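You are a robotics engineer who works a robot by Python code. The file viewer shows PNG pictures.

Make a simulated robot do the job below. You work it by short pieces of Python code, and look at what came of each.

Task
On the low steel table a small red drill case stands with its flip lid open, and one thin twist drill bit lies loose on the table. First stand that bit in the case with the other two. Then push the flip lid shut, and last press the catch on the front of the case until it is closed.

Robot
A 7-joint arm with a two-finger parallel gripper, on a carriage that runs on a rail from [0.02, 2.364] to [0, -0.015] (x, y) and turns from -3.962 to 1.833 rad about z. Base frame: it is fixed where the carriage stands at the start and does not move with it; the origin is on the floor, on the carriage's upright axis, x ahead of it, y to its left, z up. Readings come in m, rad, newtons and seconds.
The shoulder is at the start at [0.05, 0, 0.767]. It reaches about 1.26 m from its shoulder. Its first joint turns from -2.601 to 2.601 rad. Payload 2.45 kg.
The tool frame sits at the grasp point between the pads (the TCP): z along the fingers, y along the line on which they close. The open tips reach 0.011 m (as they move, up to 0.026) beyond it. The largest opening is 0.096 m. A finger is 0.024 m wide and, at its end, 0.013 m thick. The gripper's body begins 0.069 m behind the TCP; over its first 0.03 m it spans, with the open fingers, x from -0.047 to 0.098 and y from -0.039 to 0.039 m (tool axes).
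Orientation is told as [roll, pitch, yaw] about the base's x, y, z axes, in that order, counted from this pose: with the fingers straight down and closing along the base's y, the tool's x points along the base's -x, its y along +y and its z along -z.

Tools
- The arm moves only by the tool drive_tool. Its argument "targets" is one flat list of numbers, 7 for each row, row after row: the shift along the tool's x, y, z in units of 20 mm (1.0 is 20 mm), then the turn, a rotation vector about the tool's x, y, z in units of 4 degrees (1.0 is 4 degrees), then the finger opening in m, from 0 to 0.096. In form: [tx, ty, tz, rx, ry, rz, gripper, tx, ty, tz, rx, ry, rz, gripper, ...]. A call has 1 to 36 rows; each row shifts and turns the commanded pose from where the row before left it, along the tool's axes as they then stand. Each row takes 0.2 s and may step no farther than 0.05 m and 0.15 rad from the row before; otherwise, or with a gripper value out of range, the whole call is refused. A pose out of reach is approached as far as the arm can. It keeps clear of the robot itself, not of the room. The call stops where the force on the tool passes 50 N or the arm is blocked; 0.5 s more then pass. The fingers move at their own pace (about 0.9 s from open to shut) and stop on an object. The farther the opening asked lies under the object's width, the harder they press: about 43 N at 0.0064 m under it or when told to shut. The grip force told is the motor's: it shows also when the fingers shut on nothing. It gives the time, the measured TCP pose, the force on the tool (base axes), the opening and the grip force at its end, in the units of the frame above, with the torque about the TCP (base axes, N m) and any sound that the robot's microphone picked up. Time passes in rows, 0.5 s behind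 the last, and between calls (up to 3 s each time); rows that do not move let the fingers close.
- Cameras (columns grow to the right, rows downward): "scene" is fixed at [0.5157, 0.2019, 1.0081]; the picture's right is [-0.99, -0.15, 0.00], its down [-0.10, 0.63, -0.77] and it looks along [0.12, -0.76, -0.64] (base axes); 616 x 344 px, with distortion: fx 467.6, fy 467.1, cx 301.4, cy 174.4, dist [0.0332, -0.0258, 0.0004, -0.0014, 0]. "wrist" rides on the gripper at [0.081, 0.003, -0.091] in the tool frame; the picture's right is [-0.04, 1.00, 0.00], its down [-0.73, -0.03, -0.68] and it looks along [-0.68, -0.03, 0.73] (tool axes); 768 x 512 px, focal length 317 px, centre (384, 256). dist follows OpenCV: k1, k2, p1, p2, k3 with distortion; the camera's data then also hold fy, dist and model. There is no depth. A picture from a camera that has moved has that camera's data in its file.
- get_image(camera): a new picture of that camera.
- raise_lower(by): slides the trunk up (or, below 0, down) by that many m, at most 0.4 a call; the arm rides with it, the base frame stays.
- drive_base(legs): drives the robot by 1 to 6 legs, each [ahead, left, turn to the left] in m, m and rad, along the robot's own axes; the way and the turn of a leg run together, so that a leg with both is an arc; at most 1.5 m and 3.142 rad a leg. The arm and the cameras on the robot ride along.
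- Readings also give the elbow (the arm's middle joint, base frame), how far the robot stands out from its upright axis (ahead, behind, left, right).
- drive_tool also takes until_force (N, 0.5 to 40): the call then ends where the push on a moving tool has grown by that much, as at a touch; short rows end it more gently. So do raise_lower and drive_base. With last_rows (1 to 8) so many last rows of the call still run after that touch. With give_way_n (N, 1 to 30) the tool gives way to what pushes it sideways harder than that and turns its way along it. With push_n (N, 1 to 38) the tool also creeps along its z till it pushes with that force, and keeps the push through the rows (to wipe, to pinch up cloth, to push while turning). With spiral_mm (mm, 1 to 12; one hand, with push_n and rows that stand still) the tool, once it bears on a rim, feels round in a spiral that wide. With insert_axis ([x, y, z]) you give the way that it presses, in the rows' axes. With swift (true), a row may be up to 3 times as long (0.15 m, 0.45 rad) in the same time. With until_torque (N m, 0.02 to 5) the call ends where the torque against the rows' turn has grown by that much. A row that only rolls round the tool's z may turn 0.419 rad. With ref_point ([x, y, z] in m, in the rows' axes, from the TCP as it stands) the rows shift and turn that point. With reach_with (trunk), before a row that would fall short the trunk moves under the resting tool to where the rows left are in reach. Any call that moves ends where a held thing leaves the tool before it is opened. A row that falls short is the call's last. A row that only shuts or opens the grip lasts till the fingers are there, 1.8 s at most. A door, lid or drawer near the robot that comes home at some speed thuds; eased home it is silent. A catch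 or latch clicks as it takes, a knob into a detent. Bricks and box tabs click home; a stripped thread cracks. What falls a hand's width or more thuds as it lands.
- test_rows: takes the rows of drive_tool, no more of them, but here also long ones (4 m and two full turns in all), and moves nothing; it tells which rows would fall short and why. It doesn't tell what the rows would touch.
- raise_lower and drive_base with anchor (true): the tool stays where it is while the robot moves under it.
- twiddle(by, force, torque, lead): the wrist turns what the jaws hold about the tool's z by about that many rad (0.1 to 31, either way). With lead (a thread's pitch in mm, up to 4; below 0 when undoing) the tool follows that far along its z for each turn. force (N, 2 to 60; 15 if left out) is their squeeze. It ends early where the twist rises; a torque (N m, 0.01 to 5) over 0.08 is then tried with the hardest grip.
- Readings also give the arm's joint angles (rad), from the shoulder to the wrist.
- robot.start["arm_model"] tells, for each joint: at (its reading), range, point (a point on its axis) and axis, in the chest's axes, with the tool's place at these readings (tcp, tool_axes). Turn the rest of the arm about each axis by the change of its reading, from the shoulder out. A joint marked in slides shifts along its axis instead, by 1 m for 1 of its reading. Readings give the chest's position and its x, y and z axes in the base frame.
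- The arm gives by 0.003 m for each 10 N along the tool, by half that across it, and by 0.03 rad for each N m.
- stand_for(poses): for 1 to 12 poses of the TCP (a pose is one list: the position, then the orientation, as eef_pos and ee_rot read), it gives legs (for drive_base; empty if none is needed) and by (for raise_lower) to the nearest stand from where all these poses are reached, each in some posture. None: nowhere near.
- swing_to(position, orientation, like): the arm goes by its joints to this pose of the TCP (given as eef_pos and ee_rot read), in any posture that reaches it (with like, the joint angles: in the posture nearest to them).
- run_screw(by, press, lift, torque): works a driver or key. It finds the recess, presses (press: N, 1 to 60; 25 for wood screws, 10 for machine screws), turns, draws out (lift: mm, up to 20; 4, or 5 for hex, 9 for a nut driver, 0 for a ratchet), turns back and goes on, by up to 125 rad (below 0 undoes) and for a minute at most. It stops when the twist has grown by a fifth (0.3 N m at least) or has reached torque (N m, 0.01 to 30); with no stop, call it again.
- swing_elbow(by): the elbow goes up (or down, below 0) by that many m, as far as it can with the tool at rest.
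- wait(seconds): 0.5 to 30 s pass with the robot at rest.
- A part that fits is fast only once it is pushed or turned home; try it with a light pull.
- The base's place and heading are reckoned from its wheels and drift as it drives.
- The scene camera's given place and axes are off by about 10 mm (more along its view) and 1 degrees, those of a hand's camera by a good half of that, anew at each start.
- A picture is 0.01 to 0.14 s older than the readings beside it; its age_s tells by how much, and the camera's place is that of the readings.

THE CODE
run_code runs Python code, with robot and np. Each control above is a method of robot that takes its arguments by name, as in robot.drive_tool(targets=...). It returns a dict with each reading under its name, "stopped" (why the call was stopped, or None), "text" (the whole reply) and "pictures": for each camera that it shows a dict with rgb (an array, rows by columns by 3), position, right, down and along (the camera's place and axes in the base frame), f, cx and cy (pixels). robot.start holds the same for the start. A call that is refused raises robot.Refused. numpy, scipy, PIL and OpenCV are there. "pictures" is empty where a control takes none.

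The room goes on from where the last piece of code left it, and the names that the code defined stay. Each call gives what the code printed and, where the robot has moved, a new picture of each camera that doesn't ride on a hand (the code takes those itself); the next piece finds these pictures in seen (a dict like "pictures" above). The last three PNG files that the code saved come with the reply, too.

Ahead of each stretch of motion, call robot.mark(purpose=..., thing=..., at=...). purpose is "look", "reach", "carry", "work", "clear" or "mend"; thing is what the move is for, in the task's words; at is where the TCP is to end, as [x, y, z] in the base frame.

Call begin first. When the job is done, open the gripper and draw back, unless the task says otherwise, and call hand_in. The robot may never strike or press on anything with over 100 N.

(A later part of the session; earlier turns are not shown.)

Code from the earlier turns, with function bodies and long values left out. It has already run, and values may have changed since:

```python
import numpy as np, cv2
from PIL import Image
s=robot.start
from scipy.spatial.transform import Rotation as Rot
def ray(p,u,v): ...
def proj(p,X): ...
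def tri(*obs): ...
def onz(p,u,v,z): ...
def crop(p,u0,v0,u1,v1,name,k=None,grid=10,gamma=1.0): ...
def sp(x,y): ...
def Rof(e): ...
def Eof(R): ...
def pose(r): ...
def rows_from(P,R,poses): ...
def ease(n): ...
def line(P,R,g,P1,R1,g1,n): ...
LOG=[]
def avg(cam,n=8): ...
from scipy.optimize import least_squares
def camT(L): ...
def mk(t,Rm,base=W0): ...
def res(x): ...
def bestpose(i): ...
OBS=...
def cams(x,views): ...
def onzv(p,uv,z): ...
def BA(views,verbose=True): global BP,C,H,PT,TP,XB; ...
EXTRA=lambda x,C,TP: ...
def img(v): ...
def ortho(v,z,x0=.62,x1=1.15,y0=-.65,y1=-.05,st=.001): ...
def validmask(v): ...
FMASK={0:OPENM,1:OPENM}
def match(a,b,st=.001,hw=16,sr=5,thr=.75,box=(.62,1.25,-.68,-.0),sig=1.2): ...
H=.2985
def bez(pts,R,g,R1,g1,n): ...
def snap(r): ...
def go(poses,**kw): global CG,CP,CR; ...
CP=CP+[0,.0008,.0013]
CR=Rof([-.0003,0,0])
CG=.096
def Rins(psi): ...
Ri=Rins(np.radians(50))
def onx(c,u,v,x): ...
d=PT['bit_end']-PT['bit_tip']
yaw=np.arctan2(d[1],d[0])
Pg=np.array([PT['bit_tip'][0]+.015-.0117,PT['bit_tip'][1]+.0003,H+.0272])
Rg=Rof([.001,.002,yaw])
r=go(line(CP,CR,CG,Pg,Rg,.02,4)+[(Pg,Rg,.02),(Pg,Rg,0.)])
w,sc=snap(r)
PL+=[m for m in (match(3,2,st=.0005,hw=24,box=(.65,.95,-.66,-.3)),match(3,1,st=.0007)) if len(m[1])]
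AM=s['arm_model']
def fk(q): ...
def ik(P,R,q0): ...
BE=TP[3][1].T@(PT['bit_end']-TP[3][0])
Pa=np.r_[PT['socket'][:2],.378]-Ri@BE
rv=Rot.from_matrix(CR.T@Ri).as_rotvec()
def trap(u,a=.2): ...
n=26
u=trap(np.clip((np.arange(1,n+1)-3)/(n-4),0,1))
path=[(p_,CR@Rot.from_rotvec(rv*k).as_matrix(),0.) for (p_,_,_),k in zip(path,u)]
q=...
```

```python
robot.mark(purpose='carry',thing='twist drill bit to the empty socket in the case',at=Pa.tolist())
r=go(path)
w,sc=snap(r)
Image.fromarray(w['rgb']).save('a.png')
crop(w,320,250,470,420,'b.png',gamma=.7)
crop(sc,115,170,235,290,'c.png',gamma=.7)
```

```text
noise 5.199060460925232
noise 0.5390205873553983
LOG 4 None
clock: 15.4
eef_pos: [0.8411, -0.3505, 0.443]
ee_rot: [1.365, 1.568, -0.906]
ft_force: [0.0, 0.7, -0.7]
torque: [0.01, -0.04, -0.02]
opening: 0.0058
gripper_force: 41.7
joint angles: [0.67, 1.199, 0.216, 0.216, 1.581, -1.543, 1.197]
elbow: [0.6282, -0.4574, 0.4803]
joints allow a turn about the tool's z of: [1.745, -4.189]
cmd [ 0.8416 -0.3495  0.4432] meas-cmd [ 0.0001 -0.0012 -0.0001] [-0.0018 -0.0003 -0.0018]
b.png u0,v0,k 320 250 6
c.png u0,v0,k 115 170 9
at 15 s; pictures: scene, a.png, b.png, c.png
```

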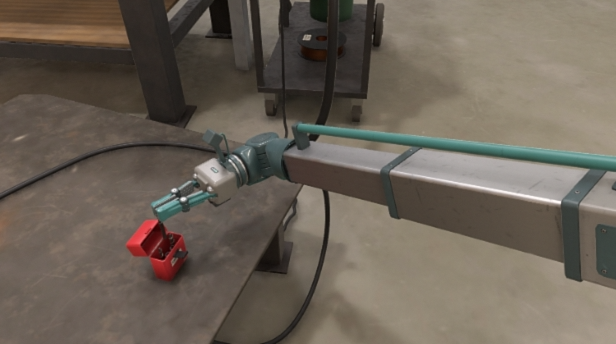

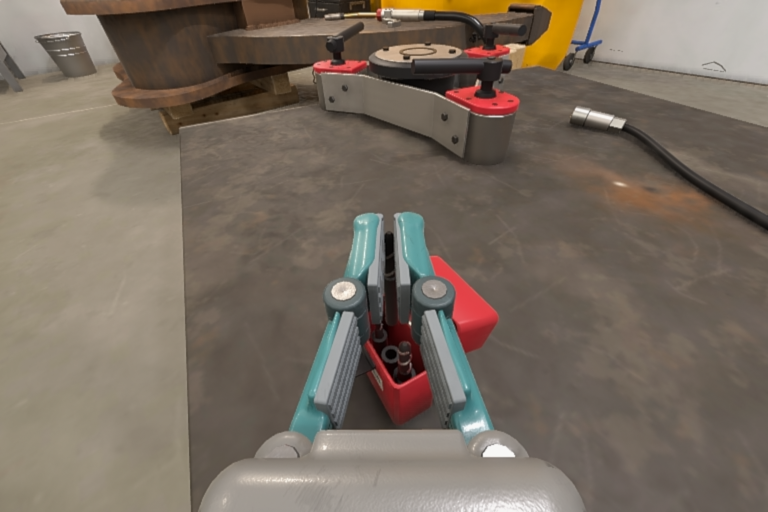

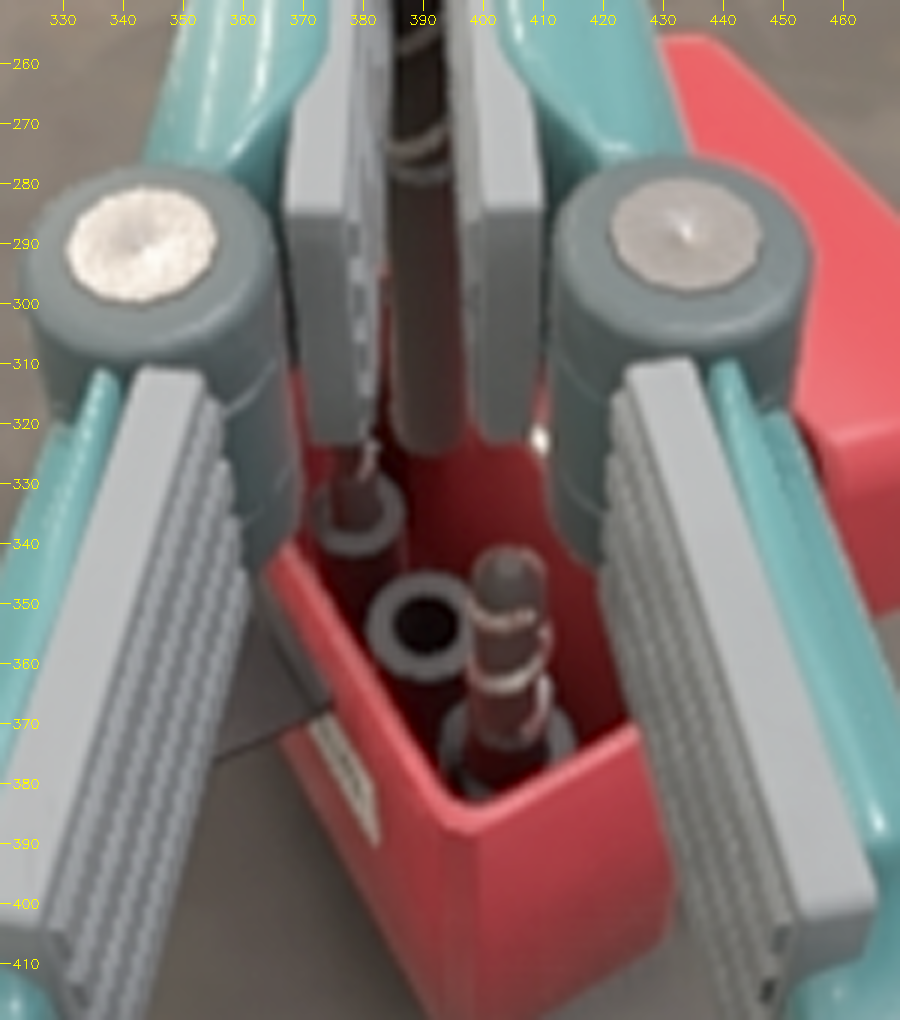

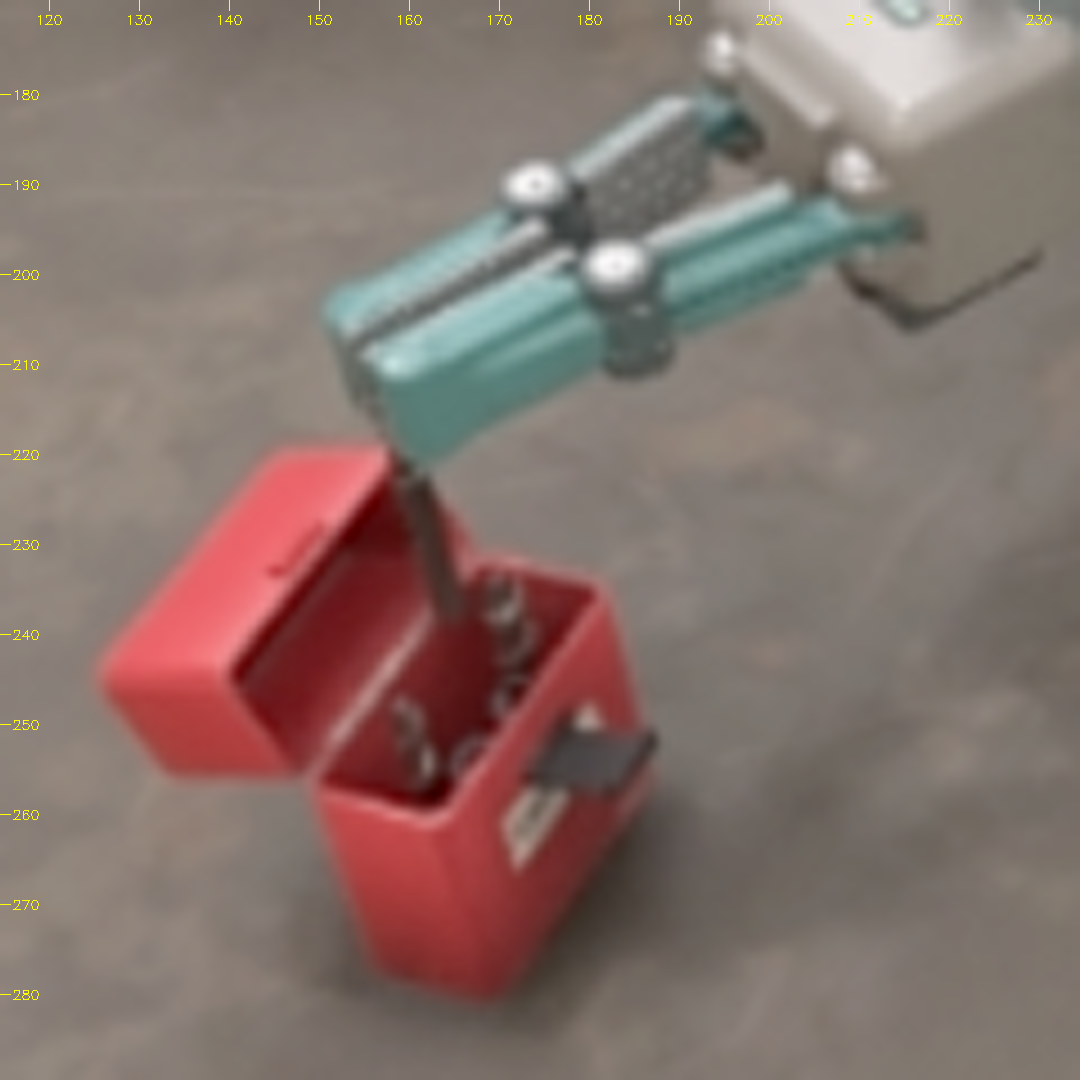

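```python
from scipy.ndimage import map_coordinates
def ringfit(v,X0,angs,rad,sign,ch=1):
    a=img(v)[...,ch].astype(float);rs=np.linspace(rad-.0013,rad+.0013,53);pts=[]
    for t in np.radians(angs):
        Pw=X0+rs[:,None]*[np.cos(t),np.sin(t),0];uv=proj(C[v],Pw);g=sign*np.gradient(map_coordinates(a,[uv[1],uv[0]],order=3))
        g=np.clip(g-.5*g.max(),0,None);pts.append((Pw*g[:,None]).sum(0)/g.sum())
    pts=np.array(pts);pts=pts[np.isfinite(pts[:,0])];f=least_squares(lambda x:(np.linalg.norm(pts[:,:2]-x[:2],axis=1)-x[2])/.0001,[*X0[:2],rad],loss='soft_l1')
    X=np.r_[f.x[:2],X0[2]];return X,f.x[2],proj(C[v],X),np.std(f.fun)
FMASK[4]=FMASK[2]
OBS['socket'][4]=(390.3,353.6);OBS['bigtip'][4]=(404,344.5)
BA([0,1,2,3,4],False)
PL+=[m for m in (match(4,1,st=.0008),match(4,'s'),match(4,2,st=.0008)) if len(m[1])]
BA([0,1,2,3,4],False)
for v in (1,4):
    o=ringfit(v,PT['socket'],np.arange(0,360,10) if v==4 else np.arange(-140,130,10),.004,1);print(v,o);OBS['socket'][v]=tuple(o[2])
    print(ringfit(v,PT['socket'],np.arange(0,250,10) if v==4 else np.arange(-120,110,10),.007,-1))
BA([0,1,2,3,4])
print('socket in tool',TP[4][1].T@(PT['socket']-TP[4][0]))
for n in('bit_tip','bit_end'): print(n,TP[3][1].T@(PT[n]-TP[3][0]),proj(C[3],PT[n]))
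print('scene pred',[proj(C['s'],TP[4][0]+TP[4][1]@[x,0,.0239]) for x in(-.065,-.045,-.025)])
a=crop(LOG[3]['w'],370,245,410,335,'a.png',k=12,gamma=.7,grid=5);b=crop(w,370,245,410,335,'a.png',k=12,gamma=.6,grid=5);Image.fromarray(np.hstack([a,b])).save('a.png')
crop(sc,148,212,182,262,'c.png',gamma=.6,grid=5)
```

```text
4 1 313
4 s 98
4 2 32
1 (array([ 0.8567, -0.3307,  0.3347]), np.float64(0.00408735532550078), array([414.9437, 142.4193]), np.float64(0.49481537827082617))
(array([ 0.8568, -0.3307,  0.3347]), np.float64(0.0068856421822012254), array([414.9656, 142.6274]), np.float64(1.040212076233271))
4 (array([ 0.8568, -0.3308,  0.3347]), np.float64(0.004033310177047593), array([390.6004, 353.7092]), np.float64(0.5772258817036566))
(array([ 0.8568, -0.3308,  0.3347]), np.float64(0.006922139320896227), array([390.5695, 353.6777]), np.float64(0.8308228412163945))
rms 0.49791851607734716 wrist [ 0.0124 -0.0011 -0.002   0.007   0.0071 -0.0013] [0.0006 0.0003 0.0006 0.0007 0.0006 0.0008] 
scene [ 0.0057 -0.0023 -0.0008  0.0141 -0.0158 -0.0109] H 0.2995787700289747 0.0006905542003298731 pad [ 0.0117  0.0487  0.0101 -0.0325]
0 [-0.     -0.0004  0.0003 -0.0008  0.0002 -0.0002] [ 0.2953 -0.549   0.5769]
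1 [-0.      0.     -0.0004 -0.      0.0002 -0.0002] [ 0.8595 -0.3491  0.4567]
2 [ 0.0004  0.0002  0.0002 -0.0009  0.0002 -0.0001] [ 0.791  -0.5122  0.3429]
3 [-0.0001  0.0006 -0.0002  0.0008 -0.0007  0.0006] [ 0.7906 -0.5112  0.3262]
4 [-0.0003 -0.0005  0.0001  0.      0.     -0.0009] [ 0.8413 -0.3512  0.4431]
bit_tip [ 0.7881 -0.5111  0.3036] [0.0007 0.0004 0.0008] {1: [0.2, -0.3], 0: [0.3, 0.1], 's': [-0.4, -0.1], 2: [-0.2, 0.1]}
bit_end [ 0.8557 -0.5118  0.3036] [0.0008 0.0005 0.0008] {1: [0.1, 0.2], 0: [-0.0, 0.0], 's': [0.7, -0.2], 2: [0.0, -0.0]}
bigtip [ 0.8532 -0.3486  0.3724] [0.0007 0.0005 0.0007] {1: [-0.3, -0.0], 0: [1.2, -0.3], 's': [-0.0, -0.7], 2: [0.2, -0.4], 4: [0.3, -0.4]}
smalltip [ 0.8598 -0.313   0.3719] [0.0009 0.0005 0.0011] {1: [-0.2, -0.0], 0: [0.4, 0.3], 's': [0.0, 0.4]}
socket [ 0.8569 -0.3307  0.3345] [0.0008 0.0005 0.0011] {1: [0.0, 0.2], 's': [0.6, 0.2], 4: [-0.0, -0.0]}
corner [ 0.6206 -0.6826  0.298 ] [0.0014 0.0012 0.0017] {0: [-0.2, 0.3], 's': [0.2, 0.5]}
labA [ 0.8372 -0.3446  0.3269] [0.0007 0.0005 0.0008] {1: [0.0, 0.0], 0: [-0.1, 0.2], 2: [-0.0, -0.1]}
labB [ 0.8438 -0.3105  0.3266] [0.0007 0.0005 0.0007] {1: [0.1, 0.1], 0: [-0.3, 0.2], 's': [0.1, -0.0], 2: [0.0, -0.1]}
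labC [ 0.8443 -0.3106  0.3412] [0.0008 0.0005 0.0011] {1: [0.1, 0.0], 0: [-0.2, -0.2], 's': [0.0, -0.2]}
labD [ 0.8378 -0.3443  0.3412] [0.0007 0.0005 0.0007] {1: [0.0, -0.1], 0: [-0.0, -0.1], 2: [-0.0, 0.1]}
hingeA [ 0.8674 -0.3574  0.3596] [0.0007 0.0005 0.0007] {1: [-0.2, -0.1], 0: [0.2, 0.0], 's': [-0.3, 0.5], 2: [0.0, 0.1]}
hingeB [ 0.8758 -0.3102  0.3609] [0.0009 0.0005 0.0013] {1: [0.0, -0.0], 's': [-0.1, -0.1]}
socket in tool [-0.1086 -0.0015  0.0258]
bit_tip [0.0025 0.     0.0226] [388.6365 232.533 ]
bit_end [-0.065  -0.0001  0.0228] [391.4119 320.0033]
scene pred [array([164.0799, 237.2576]), array([161.7701, 229.6551]), array([159.385 , 221.8151])]
a.png u0,v0,k 370 245 12
a.png u0,v0,k 370 245 12
c.png u0,v0,k 148 212 22
at 15 s; pictures: a.png, c.png
```

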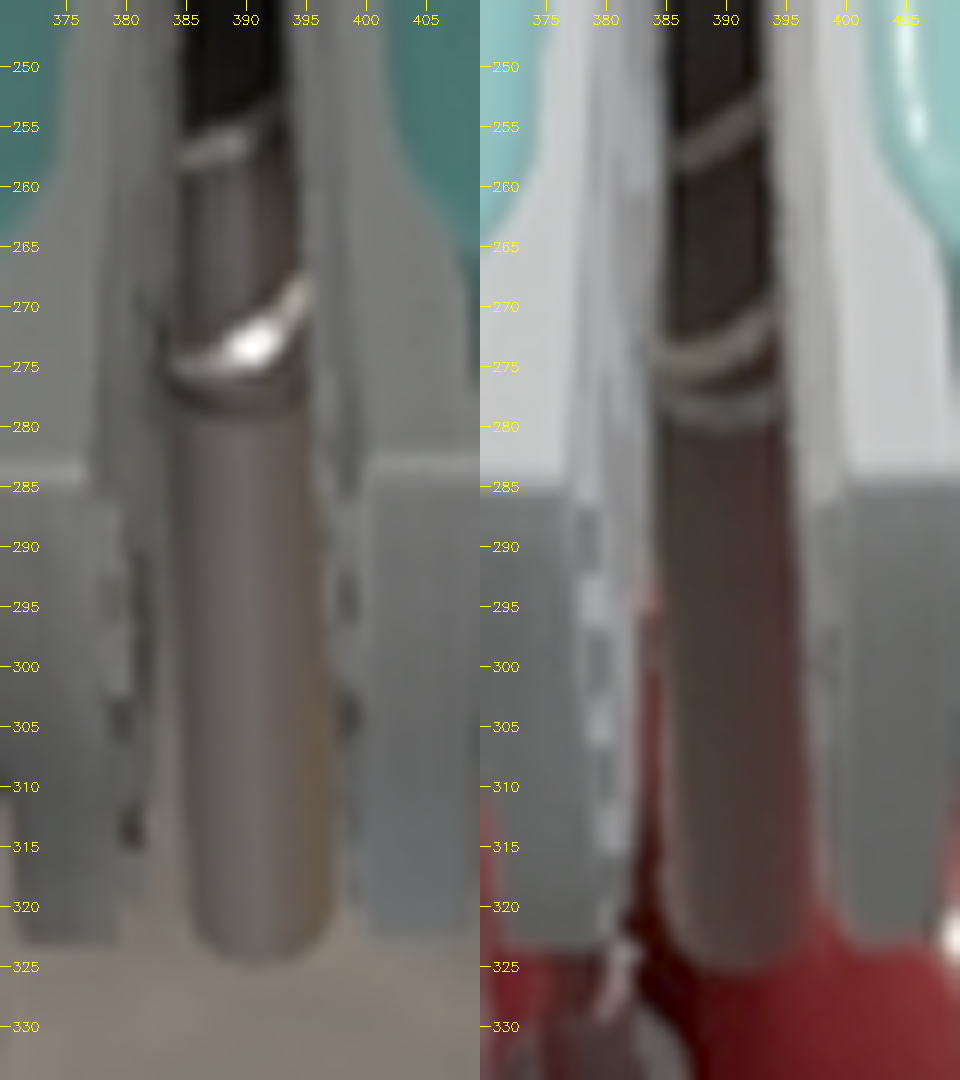

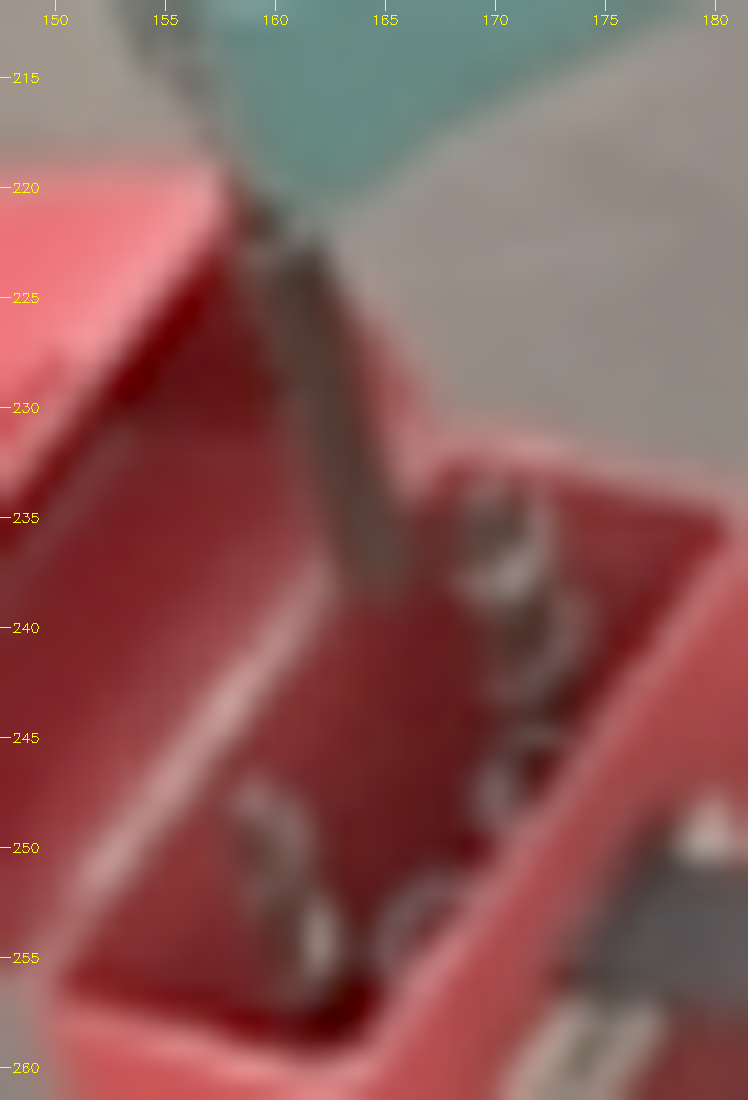

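```python
BE=np.array([-.065,-.0002,.0225]);St=TP[4][1].T@(PT['socket']-TP[4][0])
Pb=CP+TP[4][1]@(St-BE)+[0,0,.006]
robot.mark(purpose='carry',thing='twist drill bit into the empty socket',at=(Pb-[0,0,.02]).tolist())
r=go(line(CP,CR,CG,Pb,CR,0.,6))
w,sc=snap(r)
FMASK[5]=FMASK[2]
V=[0,1,2,3,4,5];BA(V,False)
PL+=[m for m in (match(5,4,st=.0008),match(5,1,st=.001)) if len(m[1])]
BA(V,False)
print(ringfit(5,PT['socket'],np.arange(130,330,10),.004,1));print(ringfit(5,PT['socket'],np.arange(110,250,10),.0069,-1))
print('socket in tool',TP[5][1].T@(PT['socket']-TP[5][0]),PT['socket'],proj(C[5],PT['socket']),TP[5][0]-CP)
crop(w,365,300,420,350,'a.png',gamma=.6,grid=5)
crop(sc,148,222,182,268,'c.png',gamma=.6,grid=5)
```

```text
noise 4.280782239079277
noise 0.5381054987798125
LOG 5 None
clock: 17.1
eef_pos: [0.8426, -0.348, 0.4043]
ee_rot: [1.4, 1.568, -0.868]
ft_force: [-0.2, -0.9, -0.4]
torque: [-0.01, 0.0, 0.0]
opening: 0.0058
gripper_force: 41.9
joint angles: [0.665, 1.159, 0.223, 0.223, 1.585, -1.539, 1.157]
elbow: [0.6304, -0.4553, 0.445]
joints allow a turn about the tool's z of: [1.745, -4.014]
cmd [ 0.8428 -0.3462  0.4055] meas-cmd [-0.0003 -0.0009 -0.0008] [-0.0018 -0.0013 -0.0004]
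5 4 442
5 1 189
(array([ 0.8567, -0.3306,  0.3345]), np.float64(0.004130604635714313), array([391.625 , 326.7241]), np.float64(0.535024010436934))
(array([ 0.8572, -0.3308,  0.3345]), np.float64(0.006902963718988628), array([392.3763, 326.4229]), np.float64(2.451622490365919))
socket in tool [-0.0704 -0.      0.0219] [ 0.8567 -0.3306  0.3345] [391.6546 326.6741] [-0.0002 -0.0011 -0.0006]
a.png u0,v0,k 365 300 22
c.png u0,v0,k 148 222 23
at 17 s; pictures: scene, a.png, c.png
```

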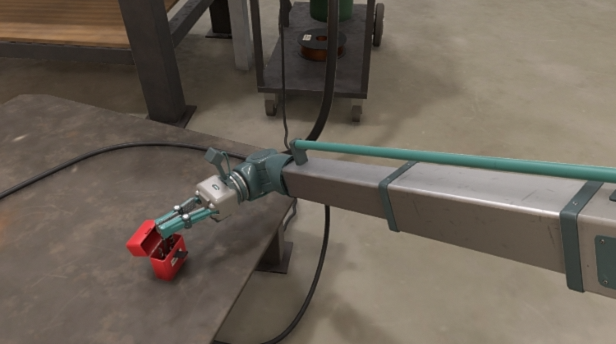

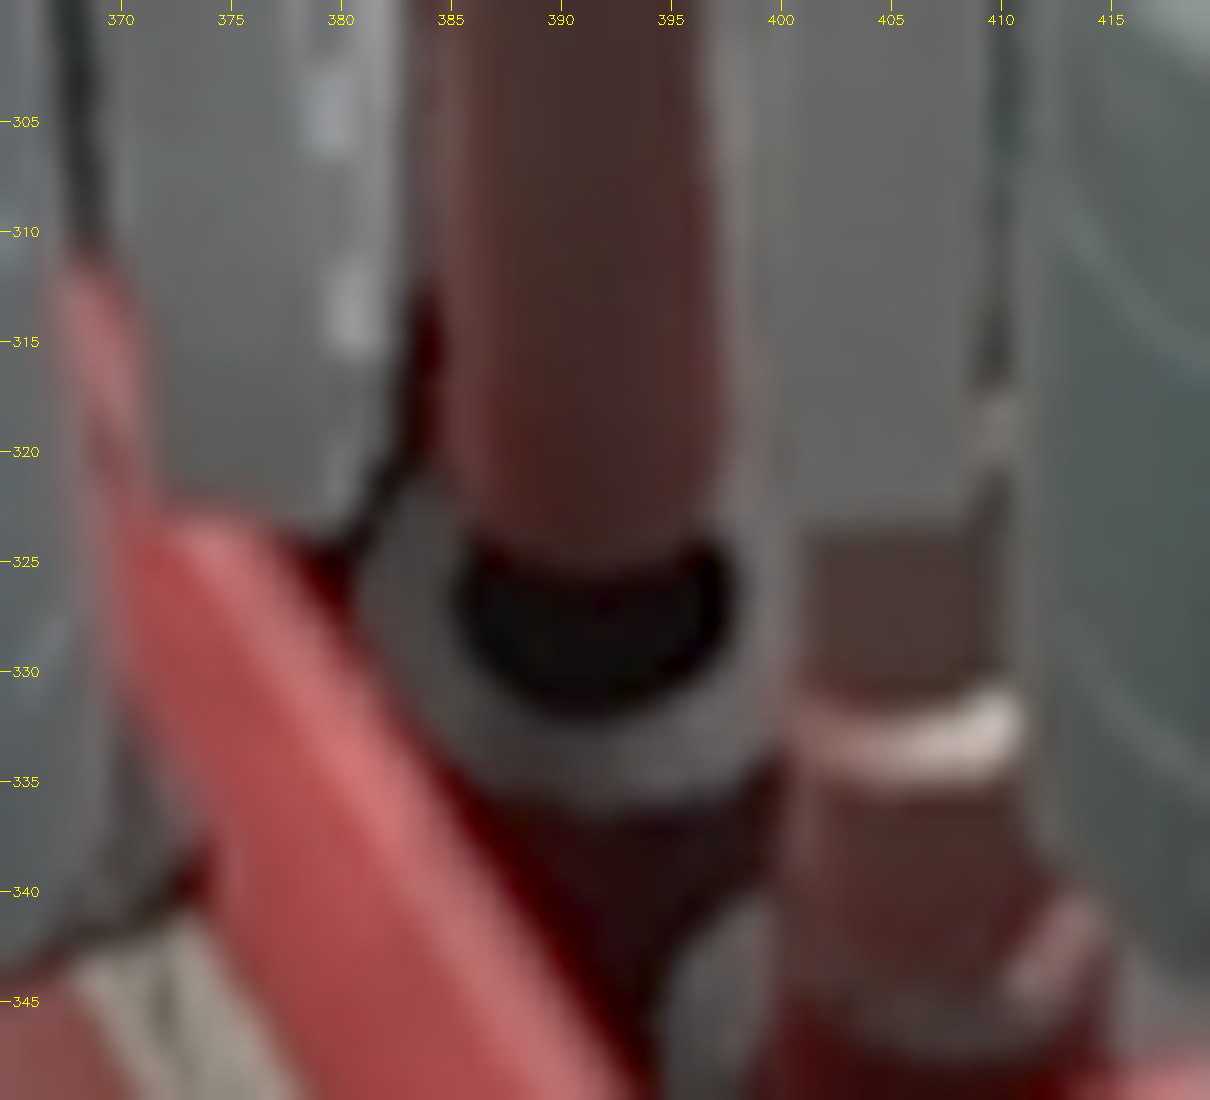

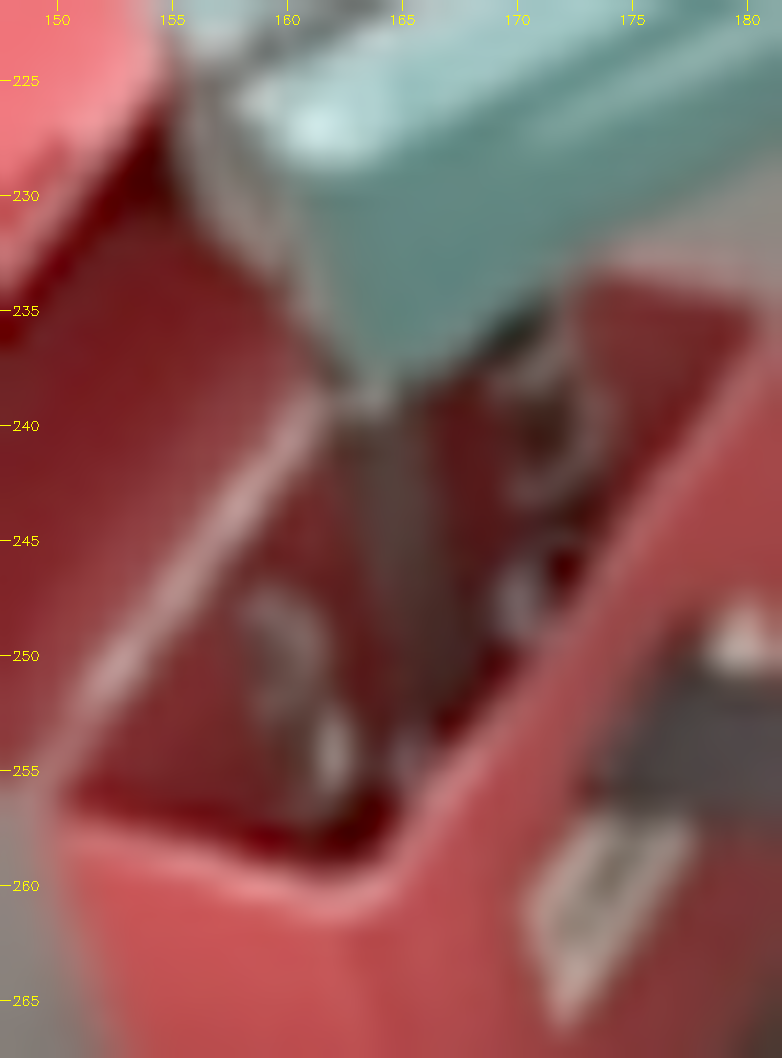

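```python
Pc0=CP+CR@[0,.0001,-.0005];Pc=Pc0-[0,0,.019]
robot.mark(purpose='carry',thing='twist drill bit into the empty socket',at=Pc.tolist())
r=go([(Pc0-[0,0,d],CR,0.) for d in (.002,.004,.006,.008,.011,.014,.017,.019)],until_force=3)
w,sc=snap(r)
crop(w,330,230,460,360,'a.png',gamma=.6)
crop(sc,115,190,235,290,'c.png',gamma=.7)
```

```text
noise 5.5232610262865265
noise 0.5379983042845612
LOG 6 stopped in row 5: the force on the tool changed by as much as was asked; the commanded pose now lies on the row's line, as far along as the tool got
clock: 18.5
eef_pos: [0.8424, -0.3472, 0.4002]
ee_rot: [1.816, 1.57, -0.455]
ft_force: [0.9, -0.5, 0.0]
torque: [0.0, -0.02, -0.01]
opening: 0.0058
gripper_force: 42.1
joint angles: [0.667, 1.155, 0.223, 0.223, 1.585, -1.539, 1.152]
elbow: [0.6297, -0.456, 0.4417]
joints allow a turn about the tool's z of: [1.745, -4.014]
stopped in row 5: the force on the tool changed by as much as was asked; the commanded pose now lies on the row's line, as far along as the tool got
cmd [ 0.8425 -0.3466  0.3865] meas-cmd [-0.0002 -0.0008  0.0139] [-0.0009 -0.0002 -0.0016]
a.png u0,v0,k 330 230 8
c.png u0,v0,k 115 190 10
at 19 s; pictures: scene, a.png, c.png
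```

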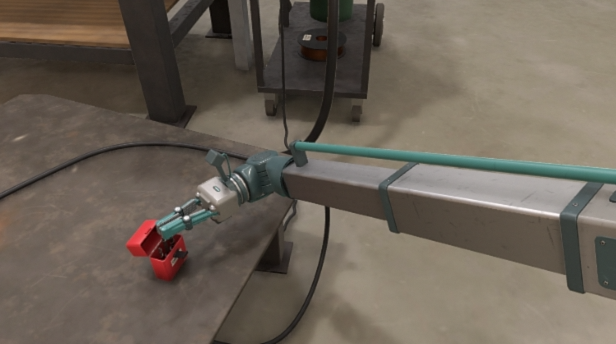

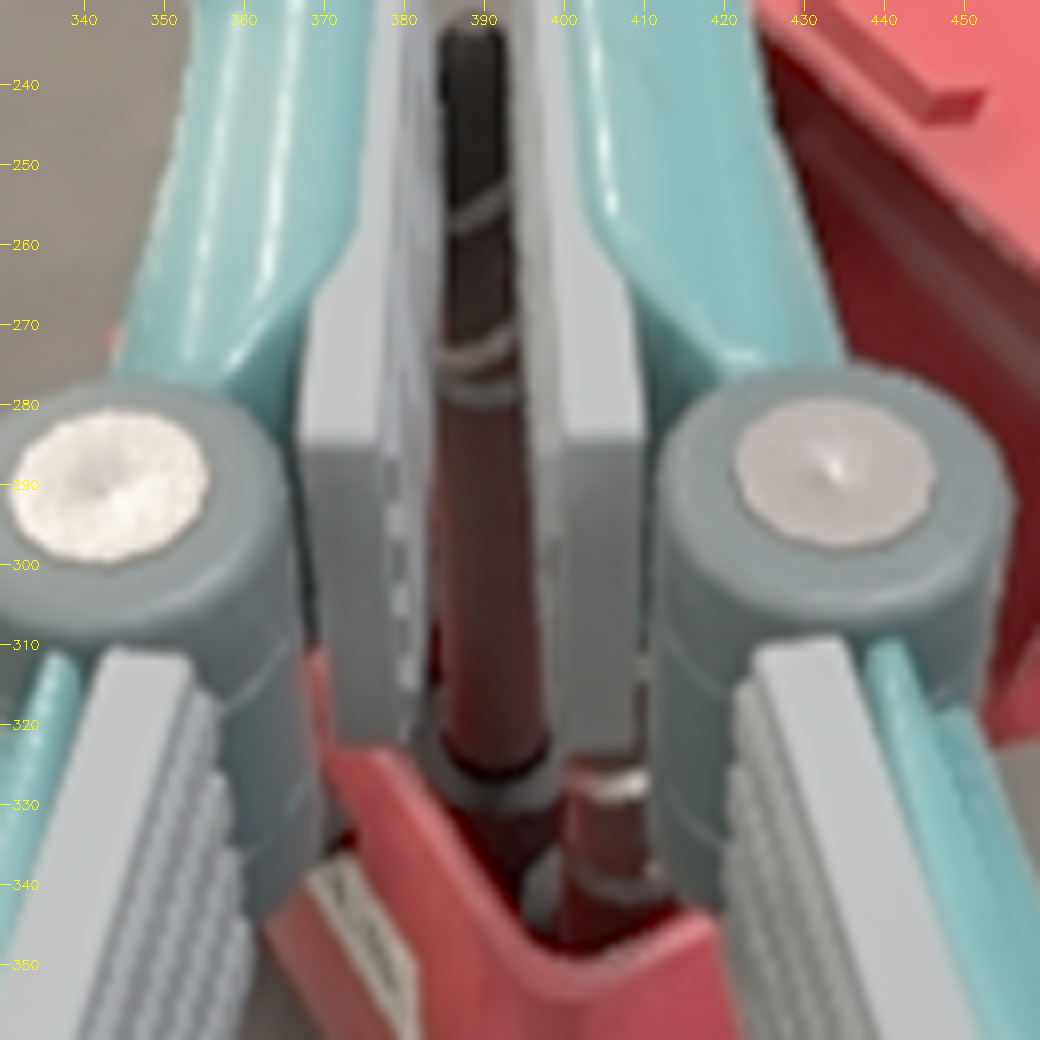

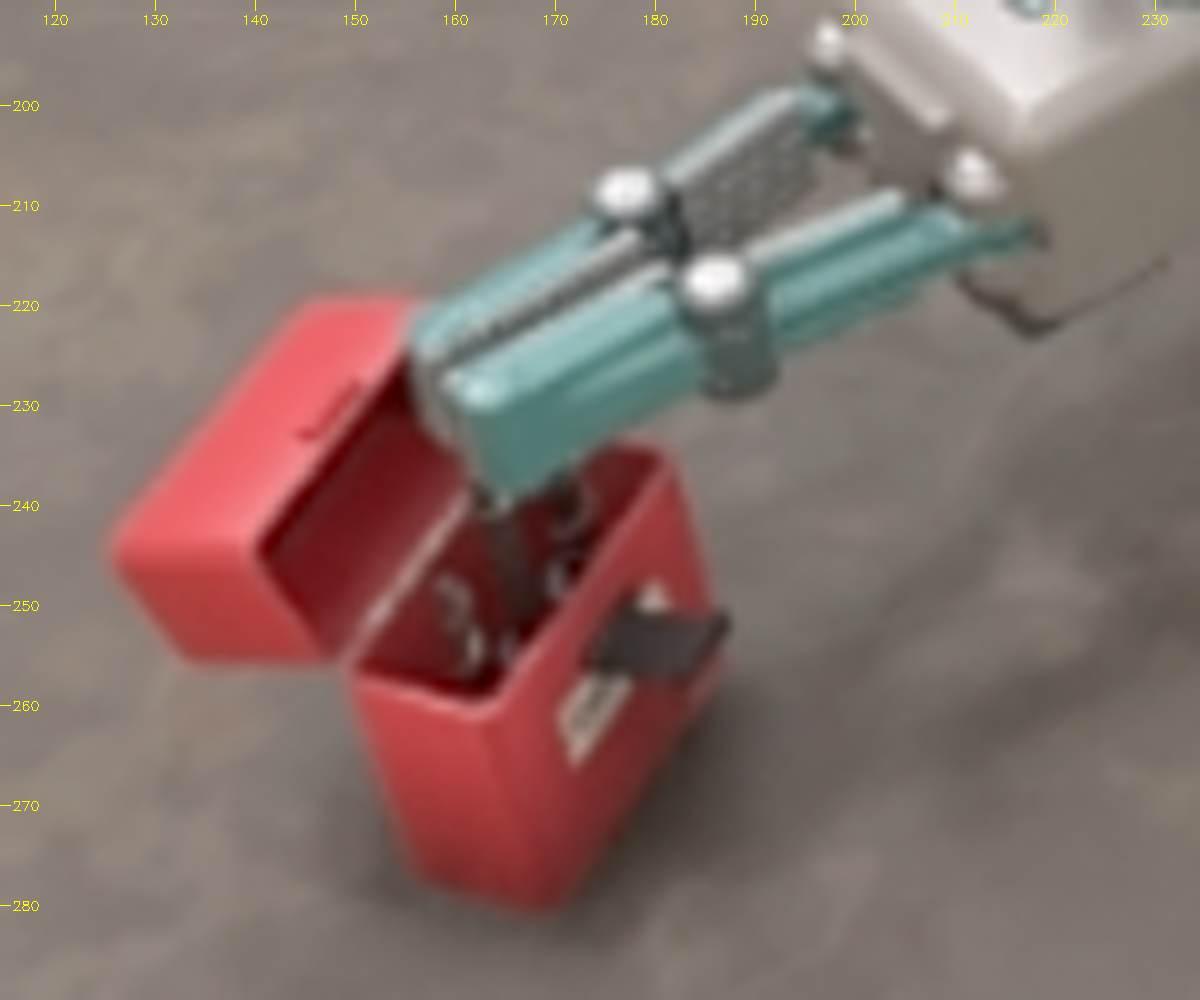

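```python
FMASK[6]=FMASK[2]
V=[0,1,2,3,4,5,6];BA(V,False)
PL+=[m for m in (match(6,5,st=.0008),) if len(m[1])]
BA(V,False)
print(ringfit(6,PT['socket'],np.arange(170,300,10),.004,1));print(ringfit(6,PT['socket'],np.arange(130,250,10),.0069,-1))
print('socket in tool',TP[6][1].T@(PT['socket']-TP[6][0]),PT['socket'],proj(C[6],PT['socket']),TP[6][0]-TP[5][0],TP[6][0]-CP,proj(C['t'],BE))
def overlay(p,c,box,name,curves,**kw):
    im=crop(p,*box,name,**kw);k=im.shape[1]//(box[2]-box[0])
    for X,col in curves:
        uv=(proj(c,np.array(X)).T-box[:2]+.5)*k;cv2.polylines(im,[np.round(uv).astype(np.int32)],False,col,1)
    Image.fromarray(im).save(name)
t=np.linspace(0,2*np.pi,40);circ=np.c_[np.cos(t),np.sin(t),0*t]
overlay(w,C[6],(370,300,415,340),'a.png',[(PT['socket']+.00405*circ,(0,255,0)),(PT['socket']+.0069*circ,(0,255,0)),(TP[6][0]+TP[6][1]@BE+.0036*circ,(0,200,255))],gamma=.6,grid=5)
```

```text
6 5 504
(array([ 0.8566, -0.3305,  0.3344]), np.float64(0.004113710794713856), array([391.6722, 322.0357]), np.float64(0.6280989705554169))
(array([ 0.8622, -0.3296,  0.3344]), np.float64(0.011506935064382799), array([397.4551, 316.1988]), np.float64(4.834562793800913))
socket in tool [-0.0662  0.0002  0.0223] [ 0.8568 -0.3306  0.3344] [391.9096 321.984 ] [-0.0005 -0.0002 -0.0042] [-0.0004 -0.0008  0.0141] [391.1487 320.5479]
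a.png u0,v0,k 370 300 27
at 19 s; pictures: a.png
```

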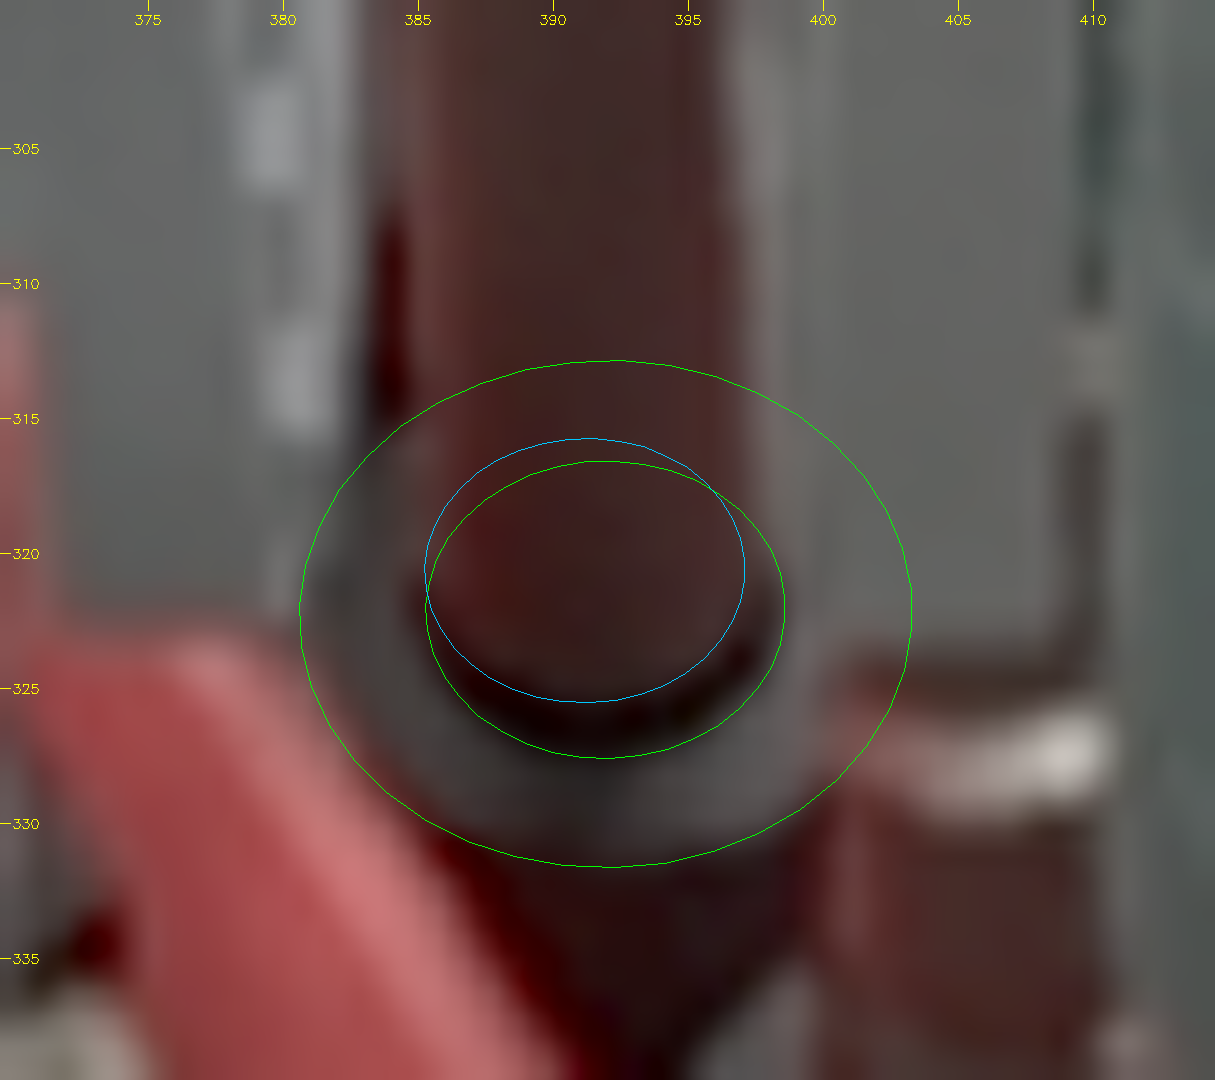

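```python
CP=np.r_[CP[:2],TP[6][0][2]+.0003]
Pc0=CP+CR@[0,.0003,-.0007];Pc=Pc0-[0,0,.0145]
robot.mark(purpose='carry',thing='twist drill bit into the empty socket',at=Pc.tolist())
r=go([(Pc0-[0,0,d],CR,0.) for d in (0,.0005,.002,.004,.007,.010,.0125,.0145)],until_force=4)
w,sc=snap(r)
crop(w,330,230,460,360,'a.png',gamma=.6)
crop(sc,115,190,235,290,'c.png',gamma=.7)
```

```text
noise 3.9204499351231212
noise 0.5387086476009812
LOG 7 None
clock: 20.7
eef_pos: [0.8424, -0.3477, 0.386]
ee_rot: [1.299, 1.57, -0.972]
ft_force: [0.8, -0.6, 0.1]
torque: [0.01, 0.0, 0.01]
opening: 0.0058
gripper_force: 41.7
joint angles: [0.667, 1.14, 0.227, 0.227, 1.585, -1.541, 1.138]
elbow: [0.6309, -0.4563, 0.4273]
joints allow a turn about the tool's z of: [1.745, -4.014]
cmd [ 0.8423 -0.3474  0.3864] meas-cmd [ 0.0001 -0.0008 -0.0002] [-0.0013  0.     -0.0021]
a.png u0,v0,k 330 230 8
c.png u0,v0,k 115 190 10
at 21 s; pictures: scene, a.png, c.png
```

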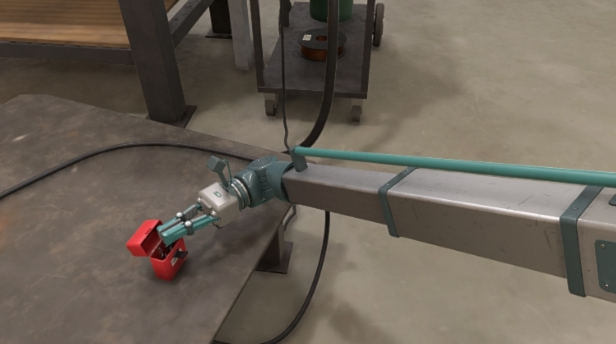

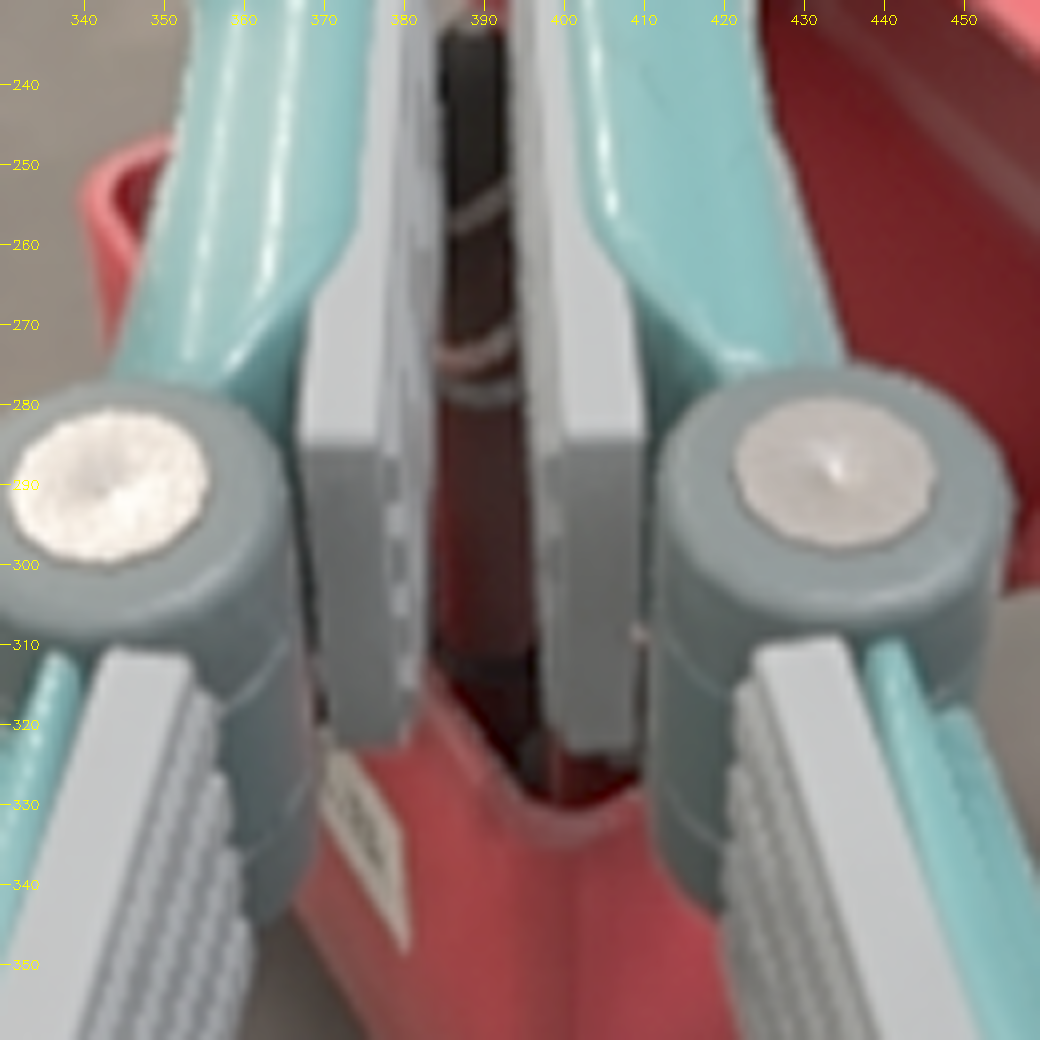

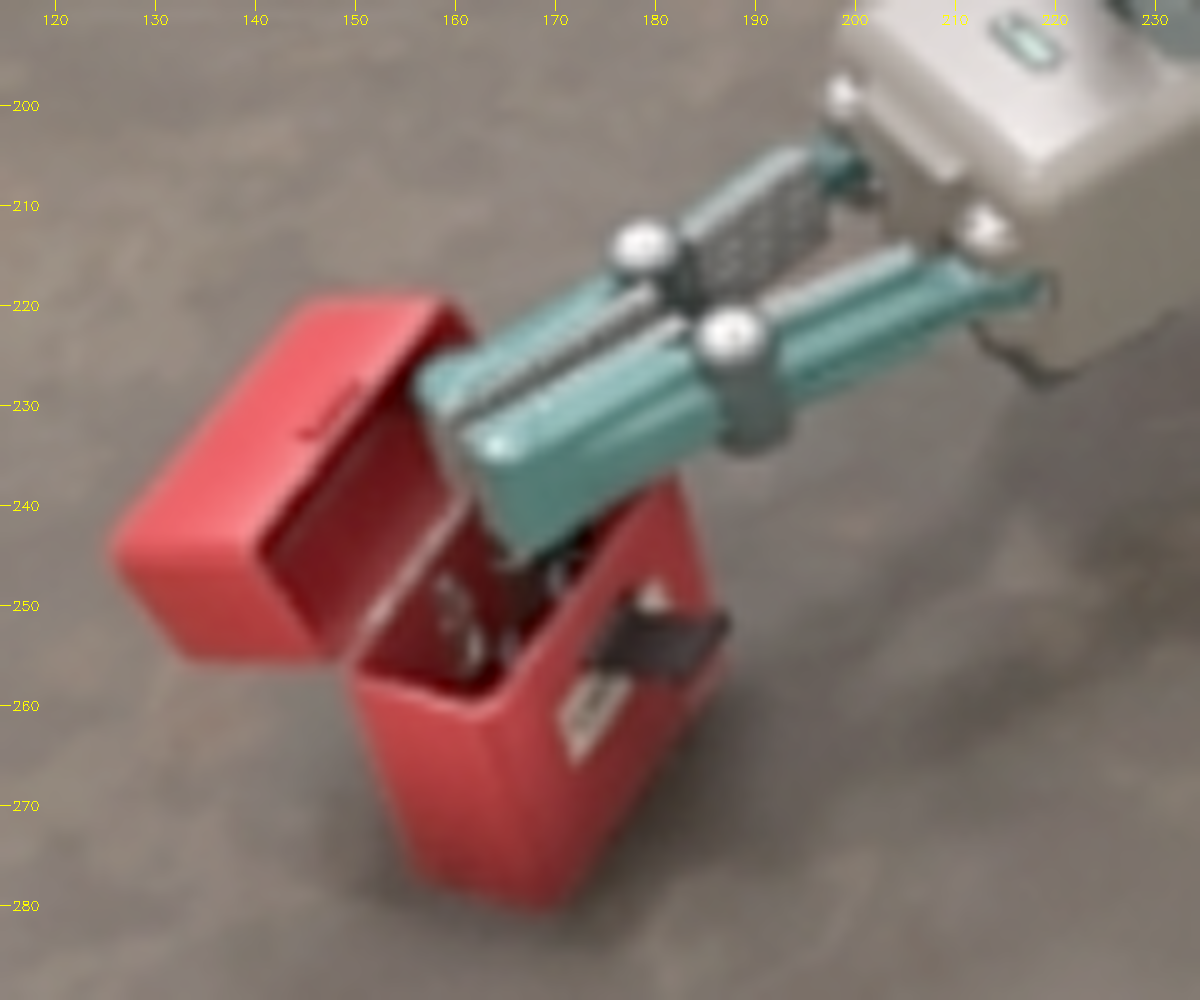

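```python
yawc=np.radians(-10.1);Rk=Rot.from_euler('z',yawc).as_matrix();Ok=np.r_[PT['socket'][:2],H]
toK=lambda X:(np.array(X)-Ok)@Rk
toW=lambda X:np.array(X)@Rk.T+Ok
for n in PT: print(n,toK(PT[n])*1000)
def ony(v,u,vv,y):
    o,d=ray(C[v],u,vv);o=toK(o);d=d@Rk;return (o+d*(y-o[1])/d[1])*1000
def T(*o):
    X,e=tri(*[(C[v],u,vv) for v,u,vv in o]);return toK(X)*1000,np.round(np.array(e)*1000,1)
print('catch tip -y top',T((1,417.5,87),('s',187.3,251.2)))
print('catch tip +y top',T((1,444,91.5),('s',183,256.5)))
print('catch hinge -y',T((1,409.5,121),(2,750,336)))
print('catch hinge +y',T((1,435.5,125),('s',172.8,256)))
print('nub -y',T((1,399.5,220),(2,732.5,468.5)),T((1,399.5,220),(6,446,244.5)))
def rrect(hx,hy,rr):
    o=[]
    for cx_,cy_,a0 in((hx-rr,hy-rr,0),(-hx+rr,hy-rr,90),(-hx+rr,-hy+rr,180),(hx-rr,-hy+rr,270)):
        o+=[(cx_+rr*np.cos(np.radians(a)),cy_+rr*np.sin(np.radians(a))) for a in range(a0,a0+91,30)]
    return np.array(o+o[:1])
def model(ang,hx=.0155,hy=.0305,hb=.0595,hl=.031,hin=(.0153,0,.0602),cx_=-.0005):
    rr=rrect(hx,hy,.004)+[cx_,0];z=lambda h:np.c_[rr,np.full(len(rr),h)];Rl=Rot.from_euler('y',ang,degrees=True).as_matrix();hin=np.array(hin)
    return [(toW(z(0)),(0,255,0)),(toW(z(hb)),(0,255,0)),(toW((z(hb+.0005)-hin)@Rl.T+hin),(0,200,255)),(toW((z(hb+hl)-hin)@Rl.T+hin),(0,200,255))]
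M=model(112)
overlay(LOG[1]['w'],C[1],(340,75,490,260),'a.png',M,gamma=.7)
overlay(LOG[2]['w'],C[2],(610,260,768,480),'b.png',M,gamma=.7)
overlay(LOG[2]['s'],C['s'],(115,205,200,290),'c.png',M,gamma=.7)
```

```text
bit_tip [ -36.0204 -189.7548    4.0573]
bit_end [  30.624  -178.5316    4.002 ]
bigtip [ -0.5143 -18.2897  72.803 ]
smalltip [-0.1688 17.9582 72.2954]
socket [ 0.      0.     34.9412]
corner [-170.8628 -387.9724   -1.5358]
labA [-16.8808 -17.1728  27.3857]
labB [-16.3918  17.5328  27.061 ]
labC [-15.8539  17.5178  41.581 ]
labD [-16.3422 -16.7789  41.6318]
hingeA [ 15.0177 -24.4218  60.0943]
hingeB [15.1115 23.4771 61.3063]
catch tip -y top (array([-37.8519,  -7.2245,  47.9214]), array([0.1, 0.1]))
catch tip +y top (array([-38.2338,   8.1213,  50.687 ]), array([0., 0.]))
catch hinge -y (array([-17.3421,  -7.9209,  45.961 ]), array([0.2, 0.2]))
catch hinge +y (array([-17.0868,   9.0404,  45.6453]), array([0.2, 0.2]))
nub -y (array([30.0866, -8.4368, 89.2319]), array([2.1, 2.1])) (array([28.2741, -7.5652, 89.2286]), array([0.3, 0.3]))
a.png u0,v0,k 340 75 5
b.png u0,v0,k 610 260 5
c.png u0,v0,k 115 205 12
at 21 s; pictures: a.png, b.png, c.png
```

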